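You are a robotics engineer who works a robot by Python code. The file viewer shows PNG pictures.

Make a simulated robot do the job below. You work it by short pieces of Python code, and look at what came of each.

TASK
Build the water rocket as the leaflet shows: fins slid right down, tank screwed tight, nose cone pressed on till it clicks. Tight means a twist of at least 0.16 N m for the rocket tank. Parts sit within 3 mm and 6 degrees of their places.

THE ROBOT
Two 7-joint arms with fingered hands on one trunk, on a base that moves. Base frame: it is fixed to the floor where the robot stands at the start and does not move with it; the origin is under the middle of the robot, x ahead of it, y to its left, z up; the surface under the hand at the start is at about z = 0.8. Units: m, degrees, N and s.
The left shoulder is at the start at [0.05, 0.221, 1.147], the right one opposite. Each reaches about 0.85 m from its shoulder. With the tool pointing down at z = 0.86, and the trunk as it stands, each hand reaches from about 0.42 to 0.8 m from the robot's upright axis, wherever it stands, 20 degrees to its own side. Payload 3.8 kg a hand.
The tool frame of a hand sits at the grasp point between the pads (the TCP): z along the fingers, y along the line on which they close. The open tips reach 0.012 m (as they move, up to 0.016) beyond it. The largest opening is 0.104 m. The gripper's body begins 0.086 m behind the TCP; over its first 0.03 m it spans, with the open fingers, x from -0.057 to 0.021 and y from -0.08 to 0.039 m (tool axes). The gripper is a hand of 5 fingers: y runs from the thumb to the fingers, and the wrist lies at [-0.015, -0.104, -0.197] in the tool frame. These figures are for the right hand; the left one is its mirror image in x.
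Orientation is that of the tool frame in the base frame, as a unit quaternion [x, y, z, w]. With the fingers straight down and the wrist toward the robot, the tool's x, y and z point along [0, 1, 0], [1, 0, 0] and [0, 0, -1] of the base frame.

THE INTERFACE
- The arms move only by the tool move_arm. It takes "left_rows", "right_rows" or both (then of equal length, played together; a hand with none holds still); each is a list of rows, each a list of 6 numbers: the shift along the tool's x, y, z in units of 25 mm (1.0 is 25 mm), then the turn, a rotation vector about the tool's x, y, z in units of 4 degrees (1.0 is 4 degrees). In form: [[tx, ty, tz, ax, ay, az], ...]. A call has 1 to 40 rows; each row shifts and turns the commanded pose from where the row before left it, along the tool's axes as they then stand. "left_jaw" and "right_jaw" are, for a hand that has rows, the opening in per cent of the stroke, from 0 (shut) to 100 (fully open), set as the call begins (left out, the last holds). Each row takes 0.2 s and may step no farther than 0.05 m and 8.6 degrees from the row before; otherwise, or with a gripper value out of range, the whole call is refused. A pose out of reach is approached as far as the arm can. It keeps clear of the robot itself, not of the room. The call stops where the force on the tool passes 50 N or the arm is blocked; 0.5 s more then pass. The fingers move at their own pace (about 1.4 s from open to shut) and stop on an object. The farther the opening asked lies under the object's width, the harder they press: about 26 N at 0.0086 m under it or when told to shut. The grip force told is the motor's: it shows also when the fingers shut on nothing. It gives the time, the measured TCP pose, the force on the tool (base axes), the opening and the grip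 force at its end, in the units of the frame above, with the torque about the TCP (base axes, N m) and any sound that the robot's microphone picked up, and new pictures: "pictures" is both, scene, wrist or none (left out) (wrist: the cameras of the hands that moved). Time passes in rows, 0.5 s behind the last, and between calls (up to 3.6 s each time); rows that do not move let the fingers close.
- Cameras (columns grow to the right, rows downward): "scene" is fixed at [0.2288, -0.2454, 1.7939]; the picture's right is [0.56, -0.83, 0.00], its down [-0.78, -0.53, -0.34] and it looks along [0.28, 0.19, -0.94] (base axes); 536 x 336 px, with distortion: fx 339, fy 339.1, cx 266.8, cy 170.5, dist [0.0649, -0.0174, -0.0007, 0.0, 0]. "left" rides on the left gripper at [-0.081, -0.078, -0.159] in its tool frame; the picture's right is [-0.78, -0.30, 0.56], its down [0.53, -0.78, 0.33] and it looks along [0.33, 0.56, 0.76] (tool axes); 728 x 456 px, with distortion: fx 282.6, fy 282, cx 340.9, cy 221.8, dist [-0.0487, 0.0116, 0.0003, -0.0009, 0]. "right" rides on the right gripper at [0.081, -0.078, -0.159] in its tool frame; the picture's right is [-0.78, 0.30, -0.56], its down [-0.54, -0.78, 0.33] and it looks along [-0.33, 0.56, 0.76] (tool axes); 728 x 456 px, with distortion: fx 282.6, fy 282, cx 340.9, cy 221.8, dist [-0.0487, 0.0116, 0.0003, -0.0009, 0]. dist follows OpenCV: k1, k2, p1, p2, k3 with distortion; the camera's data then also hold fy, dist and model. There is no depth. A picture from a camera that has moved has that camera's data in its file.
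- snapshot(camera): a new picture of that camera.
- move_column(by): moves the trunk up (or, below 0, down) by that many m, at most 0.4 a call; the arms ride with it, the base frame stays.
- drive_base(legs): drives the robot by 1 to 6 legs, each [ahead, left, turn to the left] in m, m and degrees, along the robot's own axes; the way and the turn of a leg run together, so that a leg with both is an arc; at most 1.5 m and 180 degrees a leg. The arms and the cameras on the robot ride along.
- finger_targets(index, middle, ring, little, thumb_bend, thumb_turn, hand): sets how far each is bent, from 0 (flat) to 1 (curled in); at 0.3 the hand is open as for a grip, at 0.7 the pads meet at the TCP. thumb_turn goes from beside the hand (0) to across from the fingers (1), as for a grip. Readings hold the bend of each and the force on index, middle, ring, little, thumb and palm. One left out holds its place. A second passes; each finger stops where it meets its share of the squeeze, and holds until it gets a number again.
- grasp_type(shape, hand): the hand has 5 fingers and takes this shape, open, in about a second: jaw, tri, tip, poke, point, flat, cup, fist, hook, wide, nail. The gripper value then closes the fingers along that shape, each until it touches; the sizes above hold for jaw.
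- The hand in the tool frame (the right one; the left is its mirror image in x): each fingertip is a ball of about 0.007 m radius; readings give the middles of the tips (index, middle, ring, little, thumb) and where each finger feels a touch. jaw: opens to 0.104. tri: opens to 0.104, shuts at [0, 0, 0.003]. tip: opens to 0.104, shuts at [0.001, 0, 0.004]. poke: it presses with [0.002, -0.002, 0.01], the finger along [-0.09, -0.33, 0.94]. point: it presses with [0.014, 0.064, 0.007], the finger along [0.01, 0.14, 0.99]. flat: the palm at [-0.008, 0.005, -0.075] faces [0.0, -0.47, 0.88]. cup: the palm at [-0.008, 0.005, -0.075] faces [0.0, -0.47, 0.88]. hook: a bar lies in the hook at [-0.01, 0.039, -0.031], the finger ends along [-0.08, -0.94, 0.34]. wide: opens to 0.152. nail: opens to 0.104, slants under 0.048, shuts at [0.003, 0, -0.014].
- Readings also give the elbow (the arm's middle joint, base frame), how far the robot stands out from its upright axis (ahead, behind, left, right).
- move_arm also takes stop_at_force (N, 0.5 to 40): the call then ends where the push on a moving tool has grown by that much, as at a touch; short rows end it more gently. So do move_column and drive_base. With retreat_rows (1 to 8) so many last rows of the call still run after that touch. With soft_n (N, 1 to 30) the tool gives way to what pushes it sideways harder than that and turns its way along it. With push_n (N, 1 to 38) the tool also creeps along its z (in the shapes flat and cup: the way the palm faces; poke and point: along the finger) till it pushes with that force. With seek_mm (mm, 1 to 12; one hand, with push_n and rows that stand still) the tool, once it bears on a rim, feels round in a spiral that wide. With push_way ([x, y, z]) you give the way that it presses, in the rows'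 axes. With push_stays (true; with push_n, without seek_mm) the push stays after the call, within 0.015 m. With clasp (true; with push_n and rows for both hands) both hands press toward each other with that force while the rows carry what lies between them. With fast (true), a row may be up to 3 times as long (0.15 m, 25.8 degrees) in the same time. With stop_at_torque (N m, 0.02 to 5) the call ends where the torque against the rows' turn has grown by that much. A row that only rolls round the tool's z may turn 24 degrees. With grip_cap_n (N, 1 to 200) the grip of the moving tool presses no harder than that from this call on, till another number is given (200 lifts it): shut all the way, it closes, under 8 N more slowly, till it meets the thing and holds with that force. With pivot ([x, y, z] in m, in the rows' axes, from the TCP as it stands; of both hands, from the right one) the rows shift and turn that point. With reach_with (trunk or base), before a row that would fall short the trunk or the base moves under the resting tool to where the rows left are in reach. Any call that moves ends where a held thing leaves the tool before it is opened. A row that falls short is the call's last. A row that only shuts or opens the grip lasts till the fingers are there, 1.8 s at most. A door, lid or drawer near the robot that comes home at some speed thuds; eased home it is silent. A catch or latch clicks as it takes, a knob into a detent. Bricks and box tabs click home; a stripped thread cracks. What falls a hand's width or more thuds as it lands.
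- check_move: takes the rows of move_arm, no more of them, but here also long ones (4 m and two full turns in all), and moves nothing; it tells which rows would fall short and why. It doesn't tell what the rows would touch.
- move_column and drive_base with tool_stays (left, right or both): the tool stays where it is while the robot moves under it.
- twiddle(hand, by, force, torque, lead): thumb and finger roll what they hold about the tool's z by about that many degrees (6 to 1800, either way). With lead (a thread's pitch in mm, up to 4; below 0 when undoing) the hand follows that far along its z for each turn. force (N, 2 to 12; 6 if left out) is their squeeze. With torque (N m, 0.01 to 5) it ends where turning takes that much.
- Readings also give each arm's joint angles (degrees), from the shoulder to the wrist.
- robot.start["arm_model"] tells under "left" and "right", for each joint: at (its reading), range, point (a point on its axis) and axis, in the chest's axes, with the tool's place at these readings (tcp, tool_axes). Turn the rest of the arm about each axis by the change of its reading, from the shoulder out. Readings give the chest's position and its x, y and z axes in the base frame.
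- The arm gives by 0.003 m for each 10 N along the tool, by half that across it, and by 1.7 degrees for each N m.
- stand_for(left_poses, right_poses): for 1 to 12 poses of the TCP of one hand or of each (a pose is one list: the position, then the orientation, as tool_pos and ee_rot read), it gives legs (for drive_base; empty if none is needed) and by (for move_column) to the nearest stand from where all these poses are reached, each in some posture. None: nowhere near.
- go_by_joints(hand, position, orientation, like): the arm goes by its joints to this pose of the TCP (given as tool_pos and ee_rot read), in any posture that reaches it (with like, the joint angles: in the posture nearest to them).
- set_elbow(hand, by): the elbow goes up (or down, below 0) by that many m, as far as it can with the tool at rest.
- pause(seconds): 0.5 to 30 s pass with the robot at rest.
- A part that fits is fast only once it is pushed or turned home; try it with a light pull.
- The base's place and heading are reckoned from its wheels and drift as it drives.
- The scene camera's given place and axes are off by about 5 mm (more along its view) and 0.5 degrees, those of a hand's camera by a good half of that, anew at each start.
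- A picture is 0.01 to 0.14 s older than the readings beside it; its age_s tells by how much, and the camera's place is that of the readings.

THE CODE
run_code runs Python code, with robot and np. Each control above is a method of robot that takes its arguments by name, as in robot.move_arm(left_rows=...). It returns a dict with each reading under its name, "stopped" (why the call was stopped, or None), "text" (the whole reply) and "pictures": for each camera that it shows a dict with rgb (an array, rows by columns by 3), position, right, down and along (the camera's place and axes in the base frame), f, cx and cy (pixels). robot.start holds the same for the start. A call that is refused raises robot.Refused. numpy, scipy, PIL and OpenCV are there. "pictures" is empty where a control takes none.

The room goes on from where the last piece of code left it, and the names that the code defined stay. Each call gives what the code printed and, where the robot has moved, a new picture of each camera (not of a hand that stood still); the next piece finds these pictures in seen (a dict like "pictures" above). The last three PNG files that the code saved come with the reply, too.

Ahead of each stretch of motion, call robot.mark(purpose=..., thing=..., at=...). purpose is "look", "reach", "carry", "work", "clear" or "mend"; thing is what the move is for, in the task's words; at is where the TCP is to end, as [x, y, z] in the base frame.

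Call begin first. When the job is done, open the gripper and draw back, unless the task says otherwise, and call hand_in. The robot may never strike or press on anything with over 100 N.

Request:
begin()

```text
The code runs in /workdir/runs/start0.
clock: 0.0
left_tool_pos: [0.4933, 0.0414, 1.1597]
left_ee_rot: [0.707, 0.707, 0.0, 0.0]
left_wrist_force: [-0.8, 0.3, 0.4]
left_wrist_torque: [0.0, 0.0, 0.0]
left_width: 0.1036
left_grasp_force: 0.0
left_shape: jaw
left_bend: [0.3, 0.3, 0.3, 0.3, 0.3, 0.97]
left_finger forces: [0.1, 0.1, 0.1, 0.0, 0.0, 0.0]
left_fingertips: [[-0.006, 0.0576, 0.0029], [0.0109, 0.0588, 0.004], [0.0278, 0.06, 0.0002], [0.0436, 0.0566, -0.0192], [0.0004, -0.059, 0.0021]]
left_joint angles: [96.3, 22.3, -51.6, 103.5, 56.9, -115.2, 61.2]
left_elbow: [0.3286, 0.3109, 1.1579]
right_tool_pos: [0.4965, -0.343, 1.0655]
right_ee_rot: [0.707, 0.707, 0.0, 0.0]
right_wrist_force: [0.8, -1.2, 0.7]
right_wrist_torque: [0.01, 0.0, 0.01]
right_width: 0.1038
right_grasp_force: 0.1
right_shape: jaw
right_bend: [0.3, 0.3, 0.3, 0.3, 0.3, 0.97]
right_finger forces: [0.0, 0.0, 0.0, 0.0, 0.0, 0.0]
right_fingertips: [[0.006, 0.0578, 0.0022], [-0.0111, 0.0588, 0.0041], [-0.0284, 0.0599, -0.0002], [-0.0429, 0.0567, -0.0184], [0.0, -0.0588, 0.0014]]
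right_joint angles: [56.6, 73.3, -22.9, 114.6, -109.4, 87.3, -149.9]
right_elbow: [0.1415, -0.4977, 1.1035]
trunk travel left (down, up): [-0.225, 0.231]
robot x, y, heading: [0.0037, 0.0013, 0.0]
stands out: [0.573, 0.316, 0.383, 0.572]
chest position: [0.0108, -0.0006, 1.1532]
chest axes: [[0.99, 0.0, -0.1411], [0.0, 1.0, 0.0001], [0.1411, -0.0001, 0.99]]
at 0 s; pictures: scene, right, left
```

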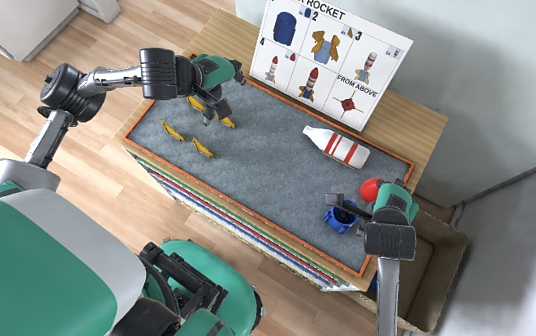

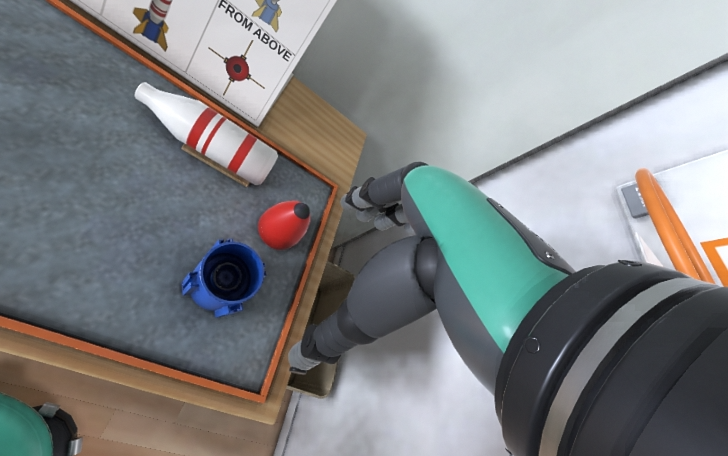

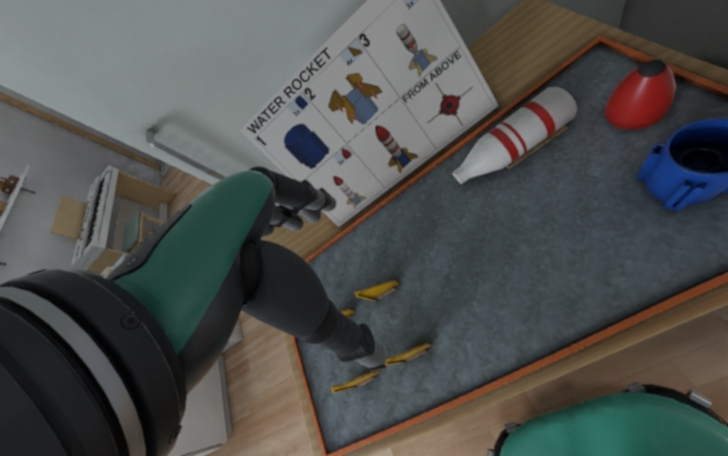

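```python
import numpy as np, cv2
from PIL import Image
print(robot.start.keys())
P0=robot.start['pictures']
for k,v in P0.items():
    print(k,{a:(b if a!='rgb' else b.shape) for a,b in v.items()})
def crop(p,box,s,name,interp=Image.LANCZOS):
    im=Image.fromarray(p['rgb'] if isinstance(p,dict) else p).crop(box)
    im=im.resize((int(im.width*s),int(im.height*s)),interp); im.save(name)
crop(P0['scene'],(240,0,420,140),6,'a.png')
crop(P0['left'],(230,0,510,230),4.5,'b.png')
crop(P0['right'],(120,60,360,330),4,'c.png')
print(robot.start['arm_model'])
```

```text
dict_keys(['stopped', 'text', 'clock', 'left_tool_pos', 'left_ee_rot', 'left_wrist_force', 'left_wrist_torque', 'left_width', 'left_grasp_force', 'left_shape', 'left_bend', 'left_finger forces', 'left_fingertips', 'left_joint angles', 'left_elbow', 'right_tool_pos', 'right_ee_rot', 'right_wrist_force', 'right_wrist_torque', 'right_width', 'right_grasp_force', 'right_shape', 'right_bend', 'right_finger forces', 'right_fingertips', 'right_joint angles', 'right_elbow', 'trunk travel left (down, up)', 'robot x, y, heading', 'stands out', 'chest position', 'chest axes', 'pictures', 'arm_model'])
scene {'position': array([ 0.2288, -0.2454,  1.7939]), 'right': array([ 0.5587, -0.8293,  0.    ]), 'down': array([-0.7803, -0.5257, -0.3387]), 'along': array([ 0.2809,  0.1893, -0.9409]), 'f': 339.0, 'cx': 266.8, 'cy': 170.5, 'fy': 339.1, 'dist': array([ 0.0649, -0.0174, -0.0007,  0.    ,  0.    ]), 'model': 'radial', 'age_s': 0.04, 'rgb': (336, 536, 3)}
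right {'position': array([ 0.4182, -0.2615,  1.2255]), 'right': array([ 0.2963, -0.7753,  0.5579]), 'down': array([-0.7767, -0.5355, -0.3317]), 'along': array([ 0.5558, -0.335 , -0.7607]), 'f': 282.6, 'cx': 340.9, 'cy': 221.8, 'fy': 282.0, 'dist': array([-0.0487,  0.0116,  0.0003, -0.0009,  0.    ]), 'model': 'radial', 'age_s': 0.04, 'rgb': (456, 728, 3)}
left {'position': array([ 0.4161, -0.0409,  1.3183]), 'right': array([-0.2955, -0.7764, -0.5566]), 'down': array([-0.777 ,  0.5343, -0.3327]), 'along': array([ 0.5558,  0.3341, -0.7613]), 'f': 282.6, 'cx': 340.9, 'cy': 221.8, 'fy': 282.0, 'dist': array([-0.0487,  0.0116,  0.0003, -0.0009,  0.    ]), 'model': 'radial', 'age_s': 0.024, 'rgb': (456, 728, 3)}
{'left': {'at': [96.31, 22.28, -51.57, 103.46, 56.9, -115.17, 61.2], 'range': [[-66.0, 170.0], [-23.0, 147.0], [-147.0, 147.0], [2.0, 144.0], [-164.0, 164.0], [-115.0, 115.0], [-172.0, 172.0]], 'point': [[0.0397, 0.1522, 0.0002], [0.0397, 0.2212, 0.0002], [0.1203, 0.2544, 0.0091], [0.315, 0.3105, 0.0492], [0.3436, 0.2331, 0.1205], [0.3451, 0.0563, 0.2564], [0.384, 0.0563, 0.2175]], 'axis': [[0.0, -1.0, 0.0001], [-0.1102, 0.0001, 0.9939], [-0.9197, -0.3791, -0.1019], [0.3205, -0.5753, -0.7526], [-0.0064, 0.7931, -0.609], [-0.6185, -0.4817, -0.6208], [-0.7084, 0.0001, 0.7058]], 'slides': [False, False, False, False, False, False, False], 'tcp': [0.4763, 0.0412, 0.0758], 'tool_axes': [[0.0001, 1.0, 0.0], [0.99, 0.0, 0.141], [0.141, -0.0001, -0.99]]}, 'right': {'at': [56.61, 73.29, -22.88, 114.65, -109.38, 87.32, -149.95], 'range': [[-66.0, 170.0], [-23.0, 147.0], [-147.0, 147.0], [2.0, 144.0], [-164.0, 164.0], [-115.0, 115.0], [-172.0, 172.0]], 'point': [[0.0397, -0.152, 0.0002], [0.0397, -0.221, 0.0002], [0.0607, -0.3049, -0.0136], [0.134, -0.4974, -0.0292], [0.218, -0.4692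, 0.0342], [0.3615, -0.3574, 0.1634], [0.4004, -0.3574, 0.1245]], 'axis': [[0.0, -1.0, 0.0001], [-0.5502, -0.0001, -0.8351], [0.2402, -0.9578, -0.1581], [-0.5229, -0.2649, 0.8102], [0.6432, 0.5011, 0.579], [-0.3542, 0.8651, -0.3552], [0.7082, 0.0001, -0.706]], 'slides': [False, False, False, False, False, False, False], 'tcp': [0.4926, -0.3424, -0.0172], 'tool_axes': [[-0.0007, 1.0, -0.0007], [0.99, 0.0008, 0.1407], [0.1407, -0.0006, -0.99]]}}
at 0 s; pictures: a.png, b.png, c.png
```

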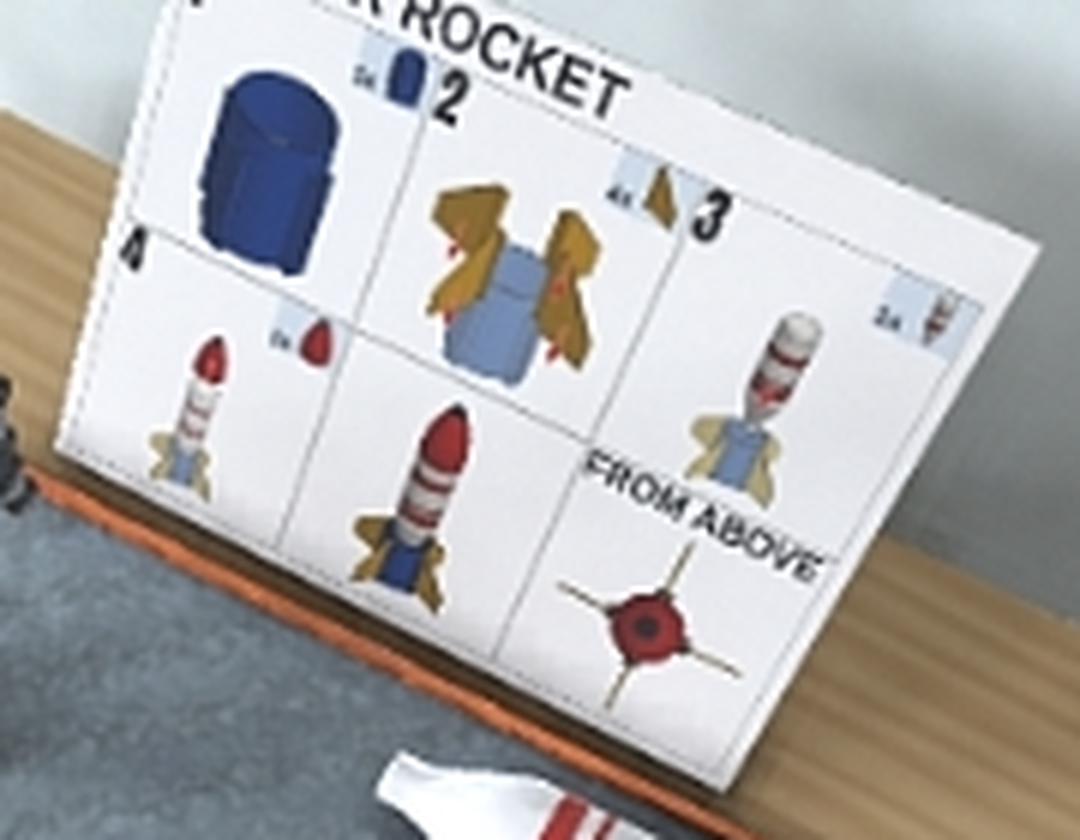

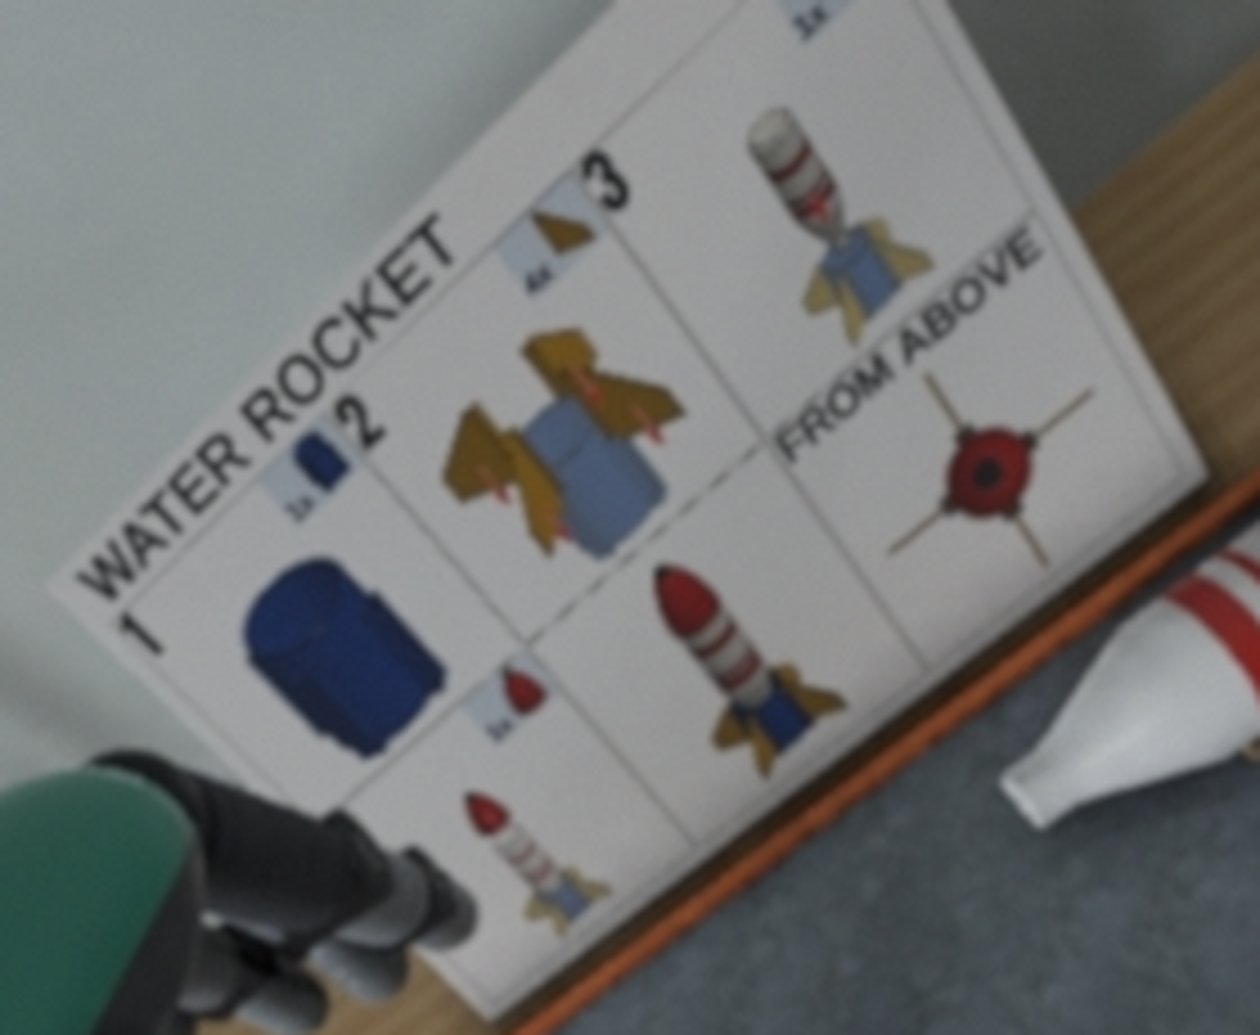

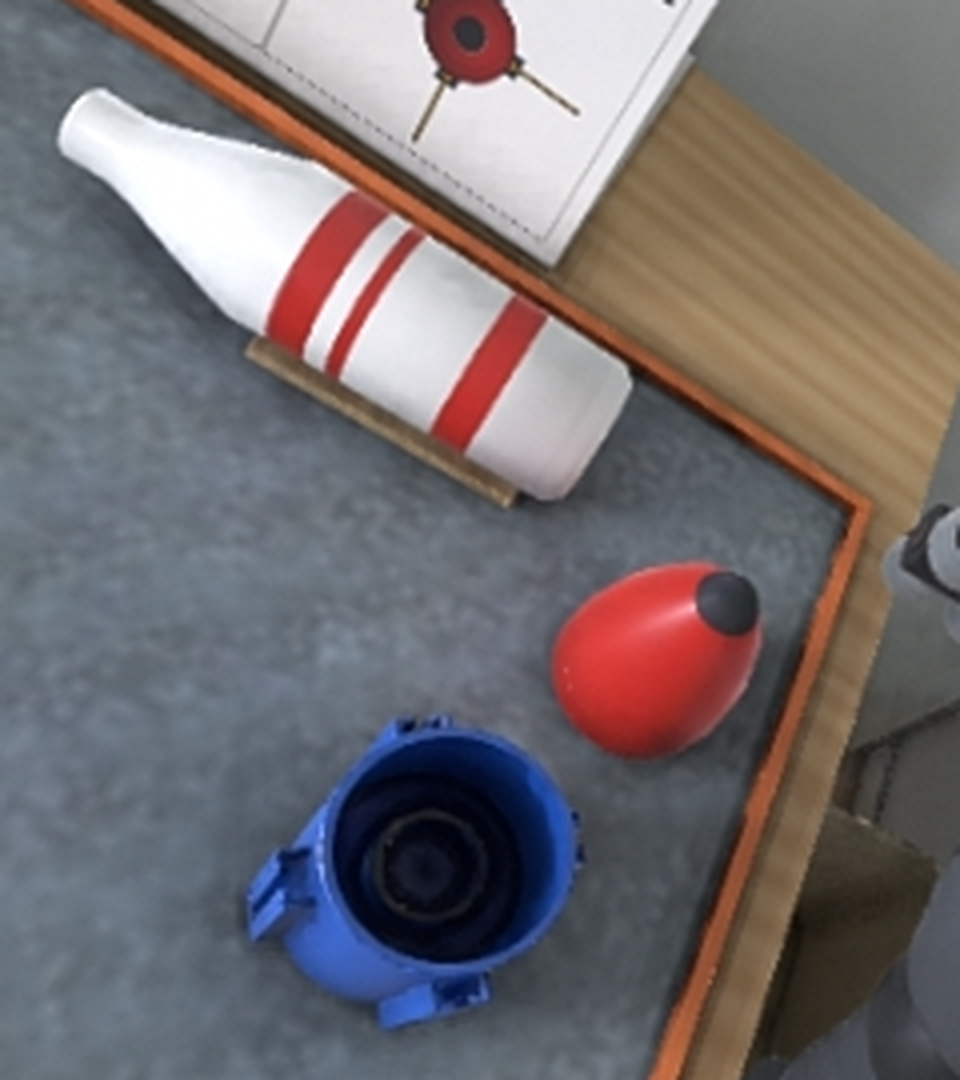

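```python
crop(P0['scene'],(140,70,260,180),9,'a.png')
crop(P0['left'],(310,260,450,410),7,'b.png')
crop(P0['right'],(170,225,280,330),10,'c.png')
```

```text
at 0 s; pictures: a.png, b.png, c.png
```

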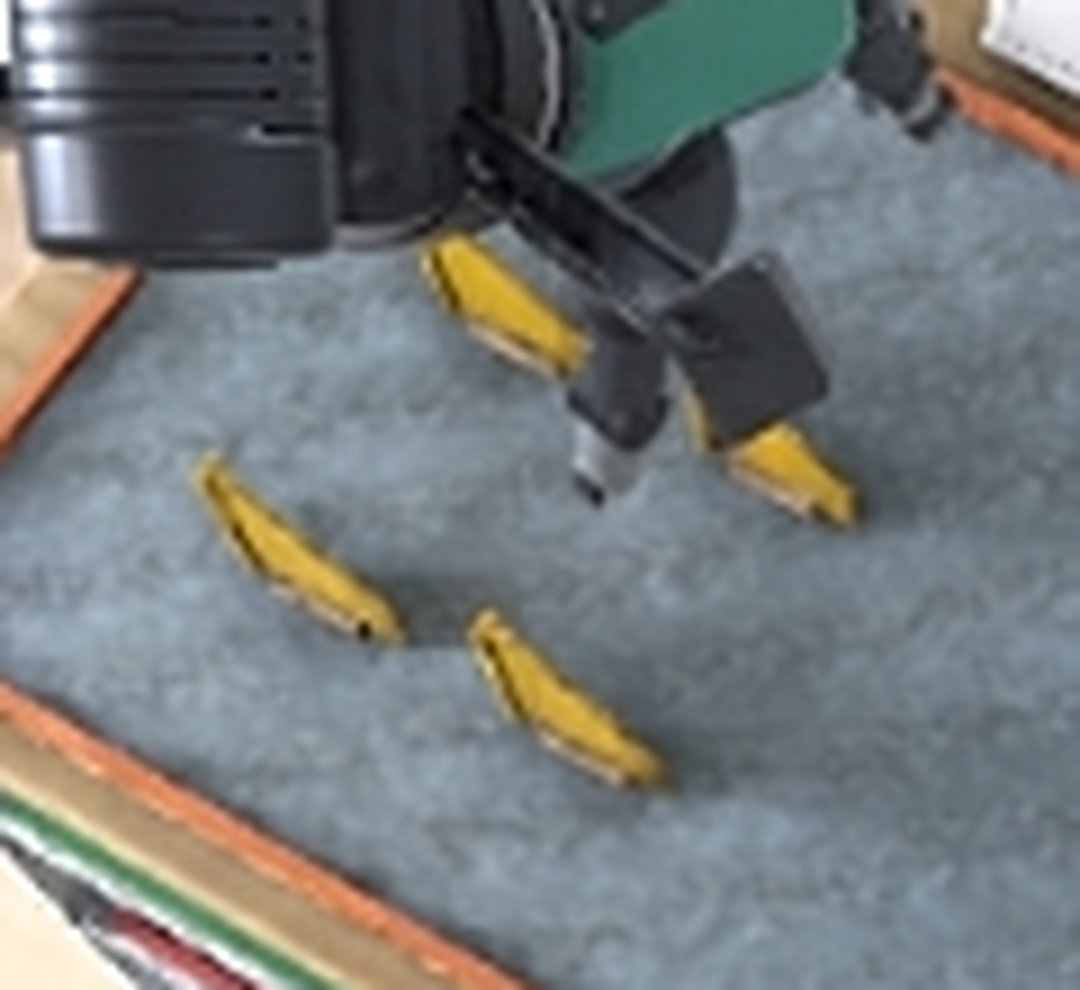

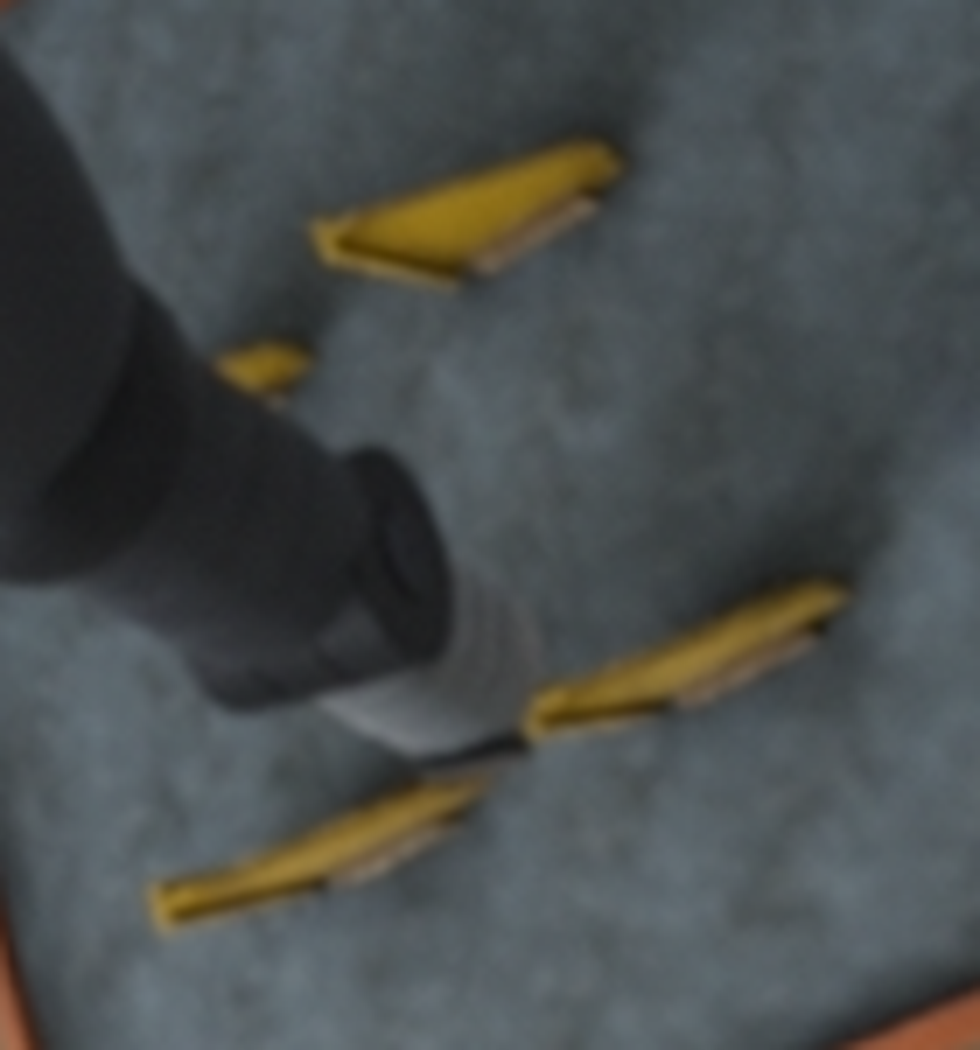

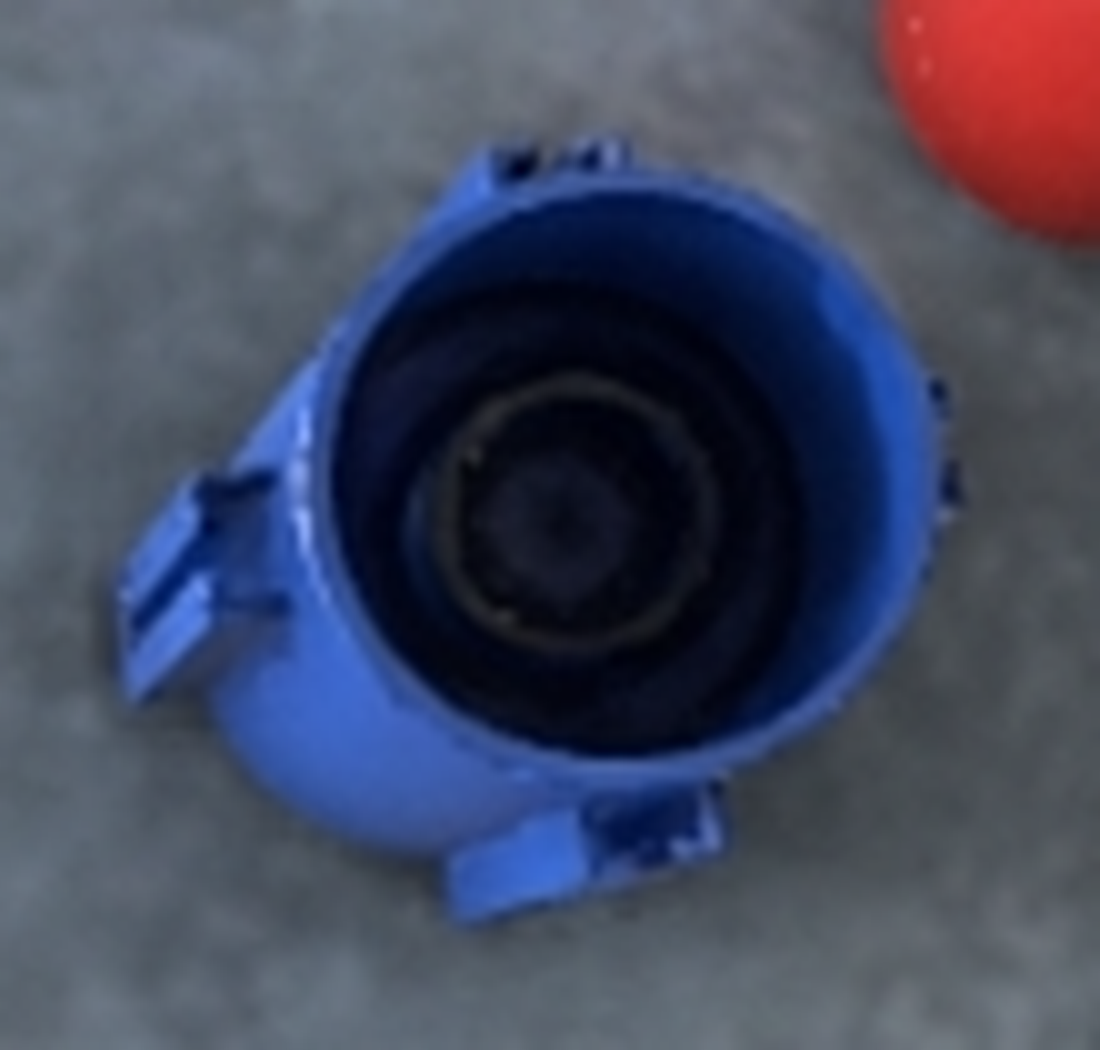

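```python
from scipy.spatial.transform import Rotation as R
from scipy.optimize import least_squares
from PIL import ImageDraw
def Kd(p):
    return np.array([[p['f'],0,p['cx']],[0,p.get('fy',p['f']),p['cy']],[0,0,1.]]),np.array(p['dist'],float)
def Rc(p):
    M=np.array([p['right'],p['down'],p['along']],float)
    u,s,vt=np.linalg.svd(M); return u@vt
def proj(p,X):
    X=np.atleast_2d(np.array(X,float)); K,d=Kd(p)
    c=(X-p['position'])@Rc(p).T
    x=c[:,0]/c[:,2]; y=c[:,1]/c[:,2]; r2=x*x+y*y
    k=1+d[0]*r2+d[1]*r2**2+d[4]*r2**3
    xd=x*k+2*d[2]*x*y+d[3]*(r2+2*x*x); yd=y*k+d[2]*(r2+2*y*y)+2*d[3]*x*y
    return np.c_[K[0,0]*xd+K[0,2],K[1,1]*yd+K[1,2]]
def ray(p,uv):
    K,d=Kd(p)
    n=cv2.undistortPointsIter(np.array([[uv]],float),K,d,None,None,(3,50,1e-10))[0,0]
    v=Rc(p).T@np.array([n[0],n[1],1]); return v/np.linalg.norm(v)
def onz(p,uv,z):
    v=ray(p,uv); return p['position']+v*(z-p['position'][2])/v[2]
def tri(*obs):
    A=np.zeros((3,3));b=np.zeros(3)
    for p,uv in obs:
        v=ray(p,uv);M=np.eye(3)-np.outer(v,v);A+=M;b+=M@p['position']
    X=np.linalg.solve(A,b)
    return X,[np.round(proj(p,X)[0]-uv,1) for p,uv in obs]
def snap(cam,n=6):
    ims=[]
    for i in range(n):
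        r=robot.snapshot(camera=cam); p=r['pictures'][cam]; ims.append(p['rgb'].astype(float))
    p=dict(p); p['rgb']=np.clip(np.mean(ims,0)+.5,0,255).astype(np.uint8); p['f32']=np.mean(ims,0); return p
def view(p,box,s,name,pts=None,lines=None,gam=1.0,grid=True):
    # pixel centres: pixel (u,v) centre -> ((u-box0+.5)*s)
    a=p['f32'] if 'f32' in p else p['rgb'].astype(float)
    a=(255*(a/255)**gam).astype(np.float32)
    W=int((box[2]-box[0])*s);H=int((box[3]-box[1])*s)
    M=np.array([[1/s,0,box[0]],[0,1/s,box[1]]],float)
    im=cv2.warpAffine(a,M,(W,H),flags=cv2.INTER_CUBIC|cv2.WARP_INVERSE_MAP)
    im=Image.fromarray(np.clip(im,0,255).astype(np.uint8)); d=ImageDraw.Draw(im)
    T=lambda q:((q[0]-box[0])*s,(q[1]-box[1])*s)
    if grid:
        st=10 if s>=4 else 50
        for u in range(int(np.ceil(box[0]/st)*st),int(box[2]),st):
            d.line([T((u,box[1])),(T((u,0))[0],8)],fill=(255,255,0)); d.text((T((u,0))[0]+2,8),str(u),fill=(255,255,0))
        for v in range(int(np.ceil(box[1]/st)*st),int(box[3]),st):
            d.line([T((box[0],v)),(8,T((0,v))[1])],fill=(255,255,0)); d.text((10,T((0,v))[1]-4),str(v),fill=(255,255,0))
    if pts is not None:
        for q in proj(p,pts):
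            x,y=T(q); d.ellipse([x-2,y-2,x+2,y+2],fill=(255,0,255))
    if lines is not None:
        for L in lines:
            d.line([T(q) for q in proj(p,L)],fill=(0,255,0),width=1)
    im.save(name)
S0=snap('scene',10);L0=snap('left',10);R0=snap('right',10)
print(robot.snapshot(camera='scene')['text'])
view(S0,(310,160,420,250),10,'a.png',gam=.7)
view(L0,(590,40,728,220),7,'b.png',gam=.6)
view(R0,(170,190,320,330),8,'c.png',gam=.6)
```

```text
taken
at 0 s; pictures: a.png, b.png, c.png
```

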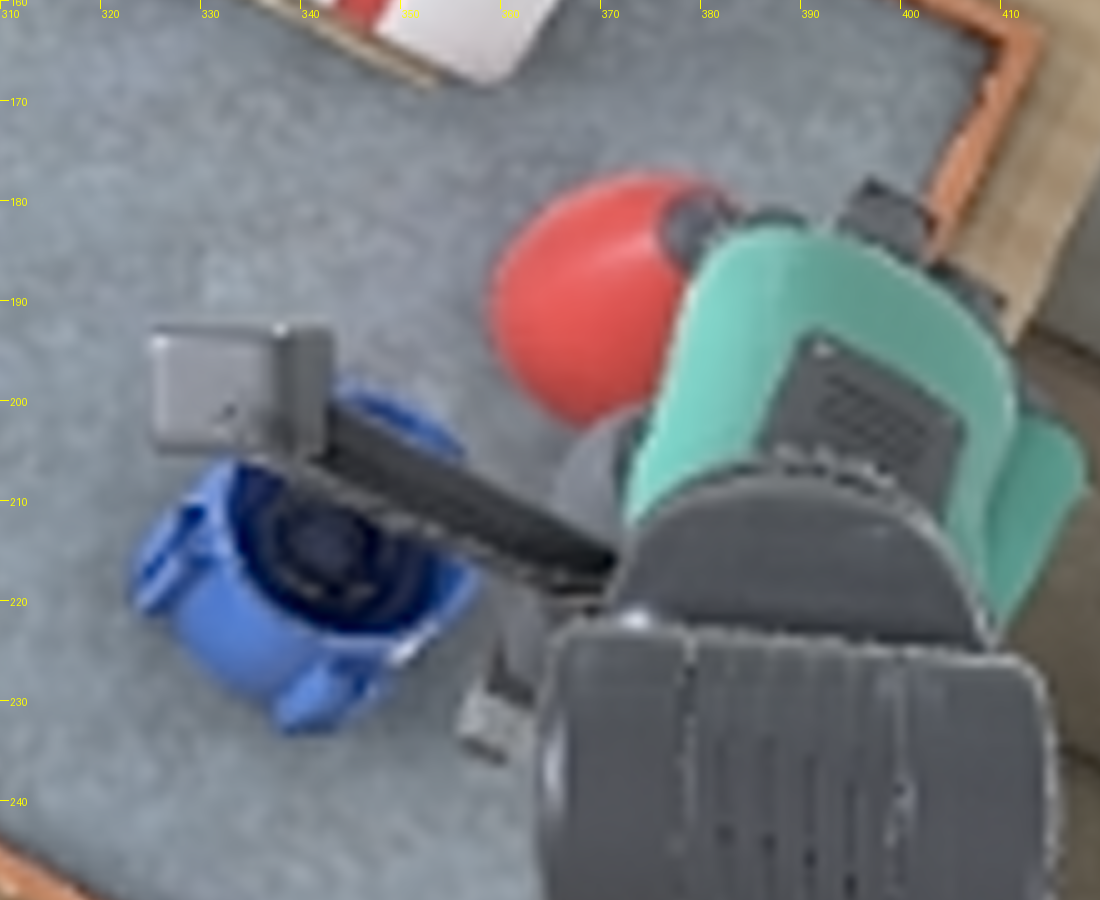

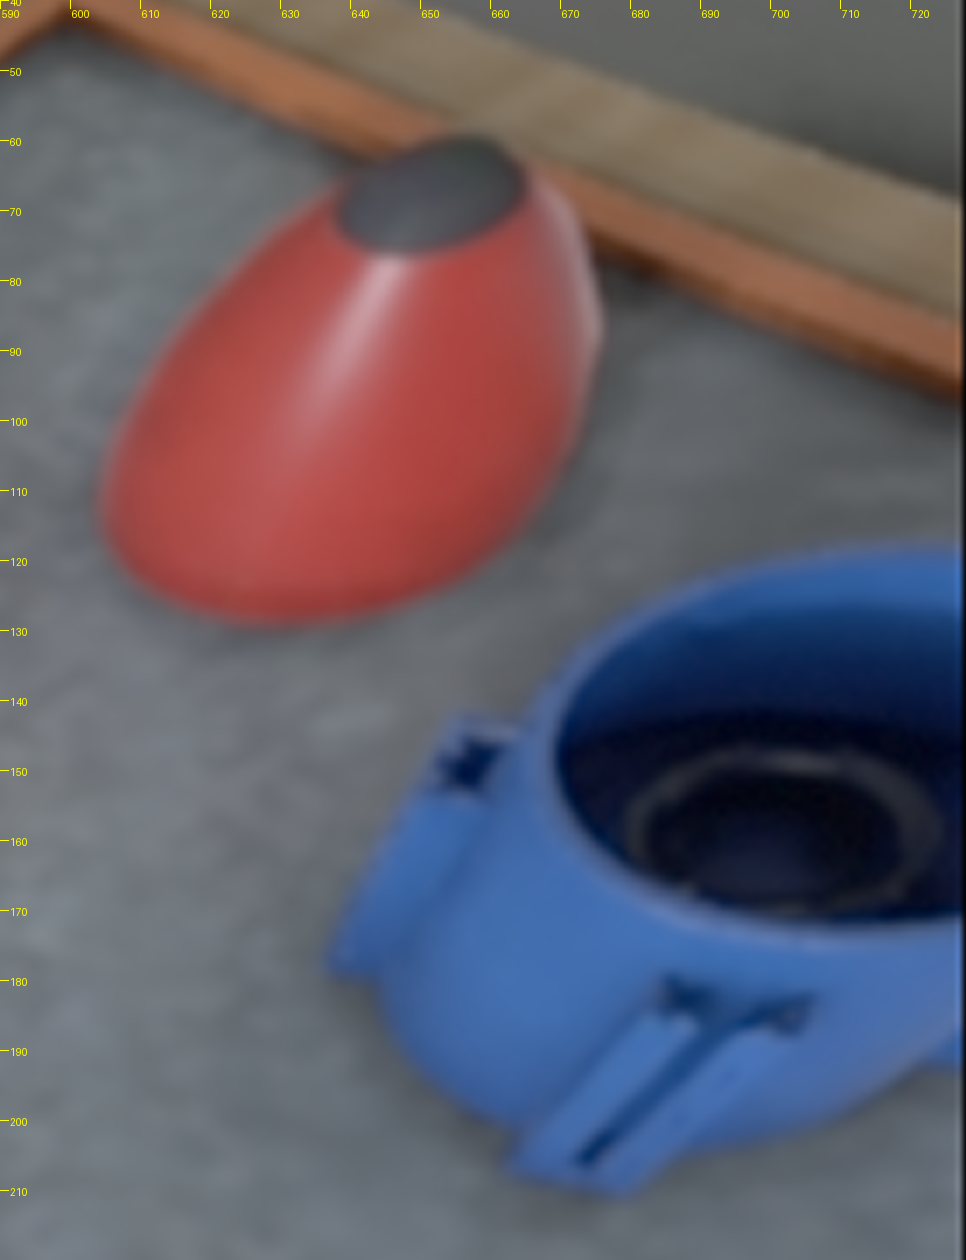

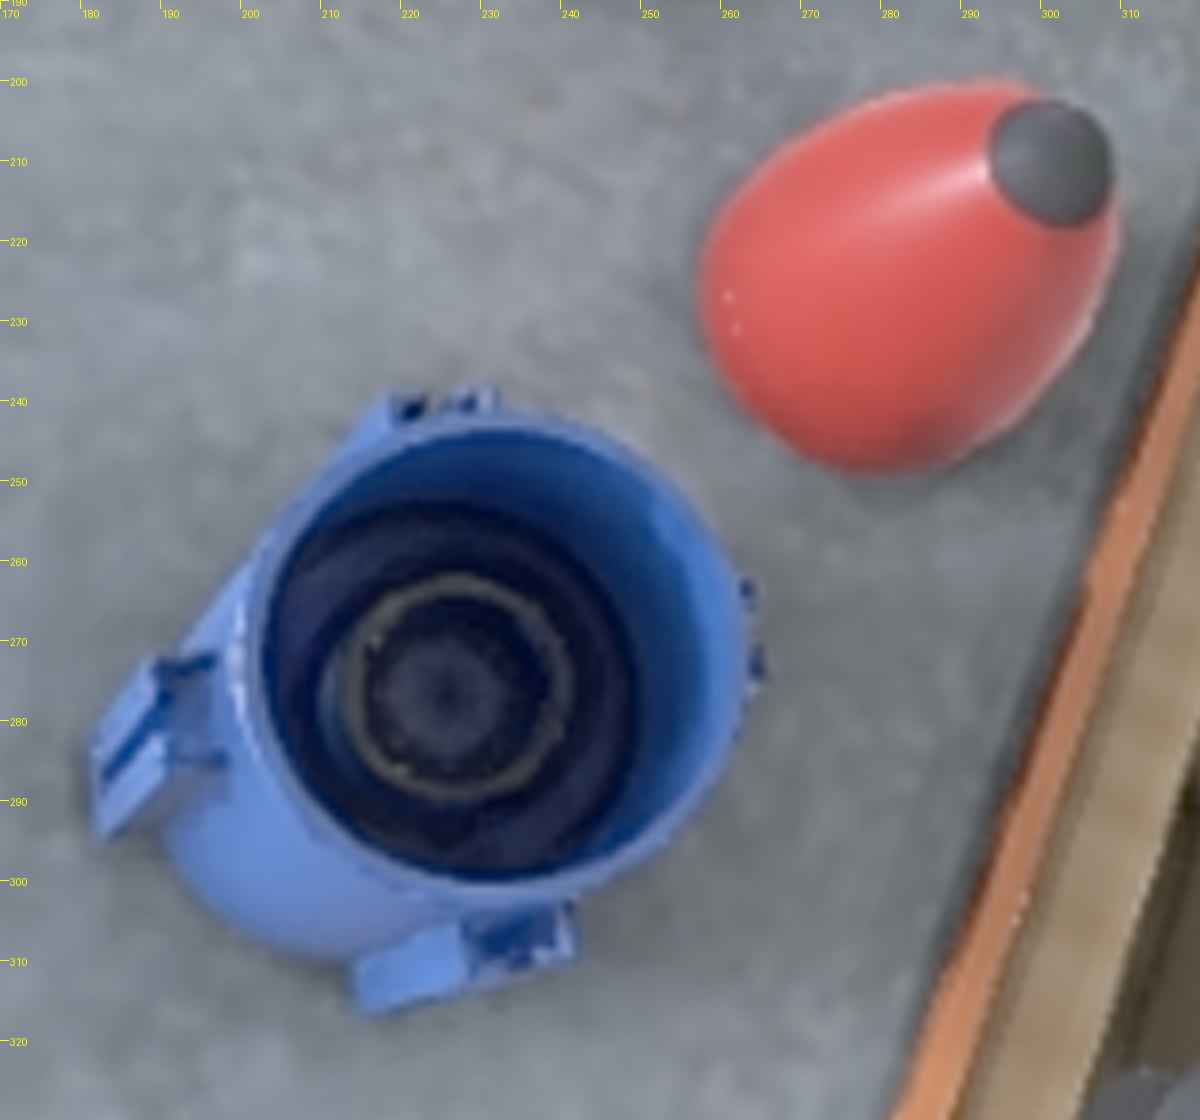

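```python
view(S0,(150,85,250,170),11,'a.png',gam=.9)
view(L0,(320,265,440,400),8,'b.png',gam=.6)
view(L0,(440,70,600,200),7,'c.png',gam=.7)
```

```text
at 0 s; pictures: a.png, b.png, c.png
```

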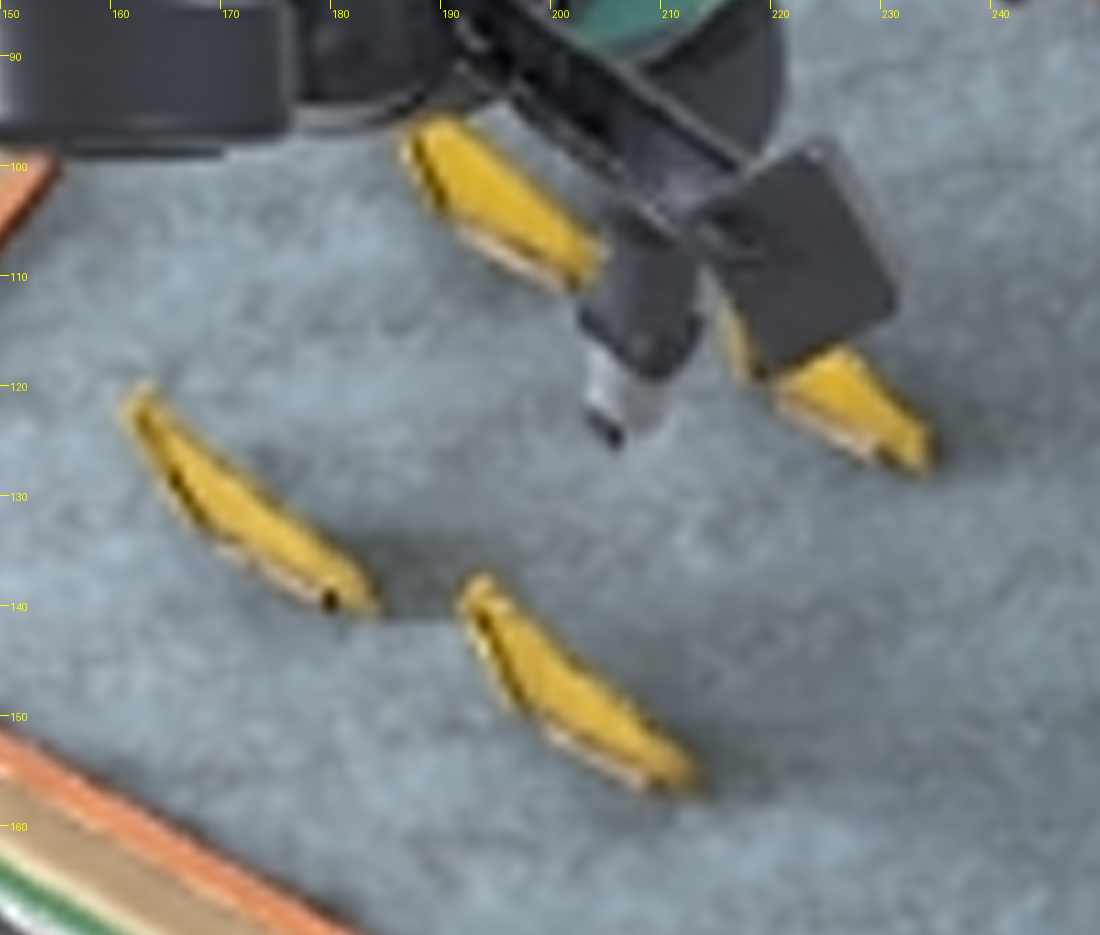

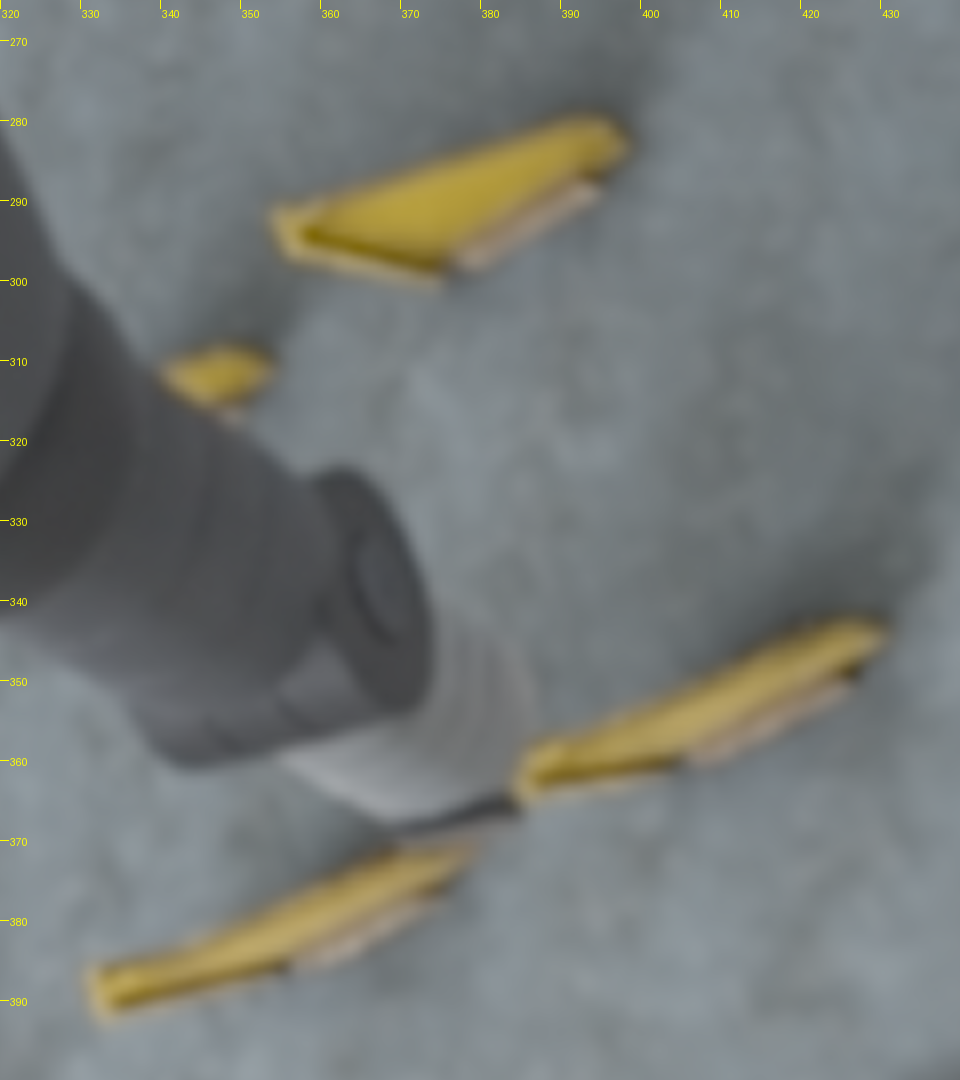

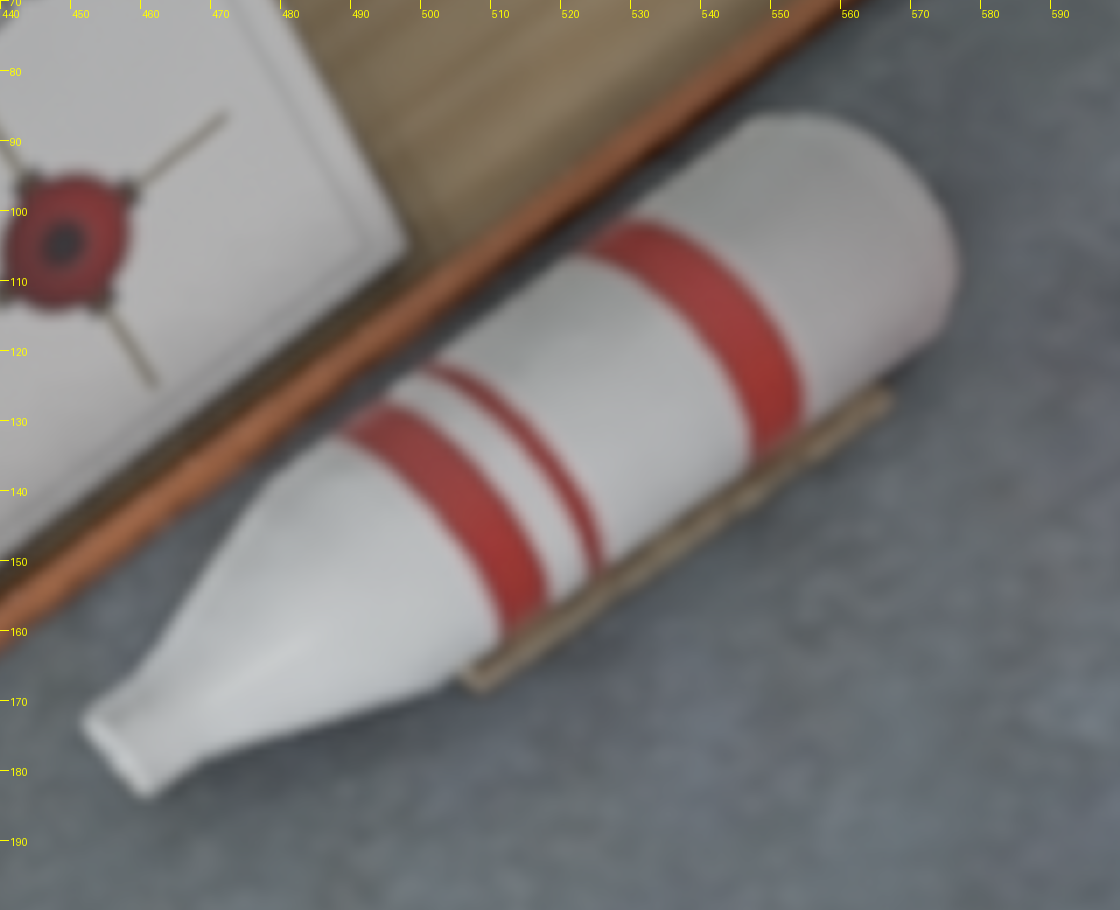

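```python
view(S0,(100,0,460,300),3.5,'a.png',gam=.9)
view(L0,(270,0,728,456),2.6,'b.png',gam=.6)
view(R0,(0,0,400,456),2.6,'c.png',gam=.8)
```

```text
at 0 s; pictures: a.png, b.png, c.png
```

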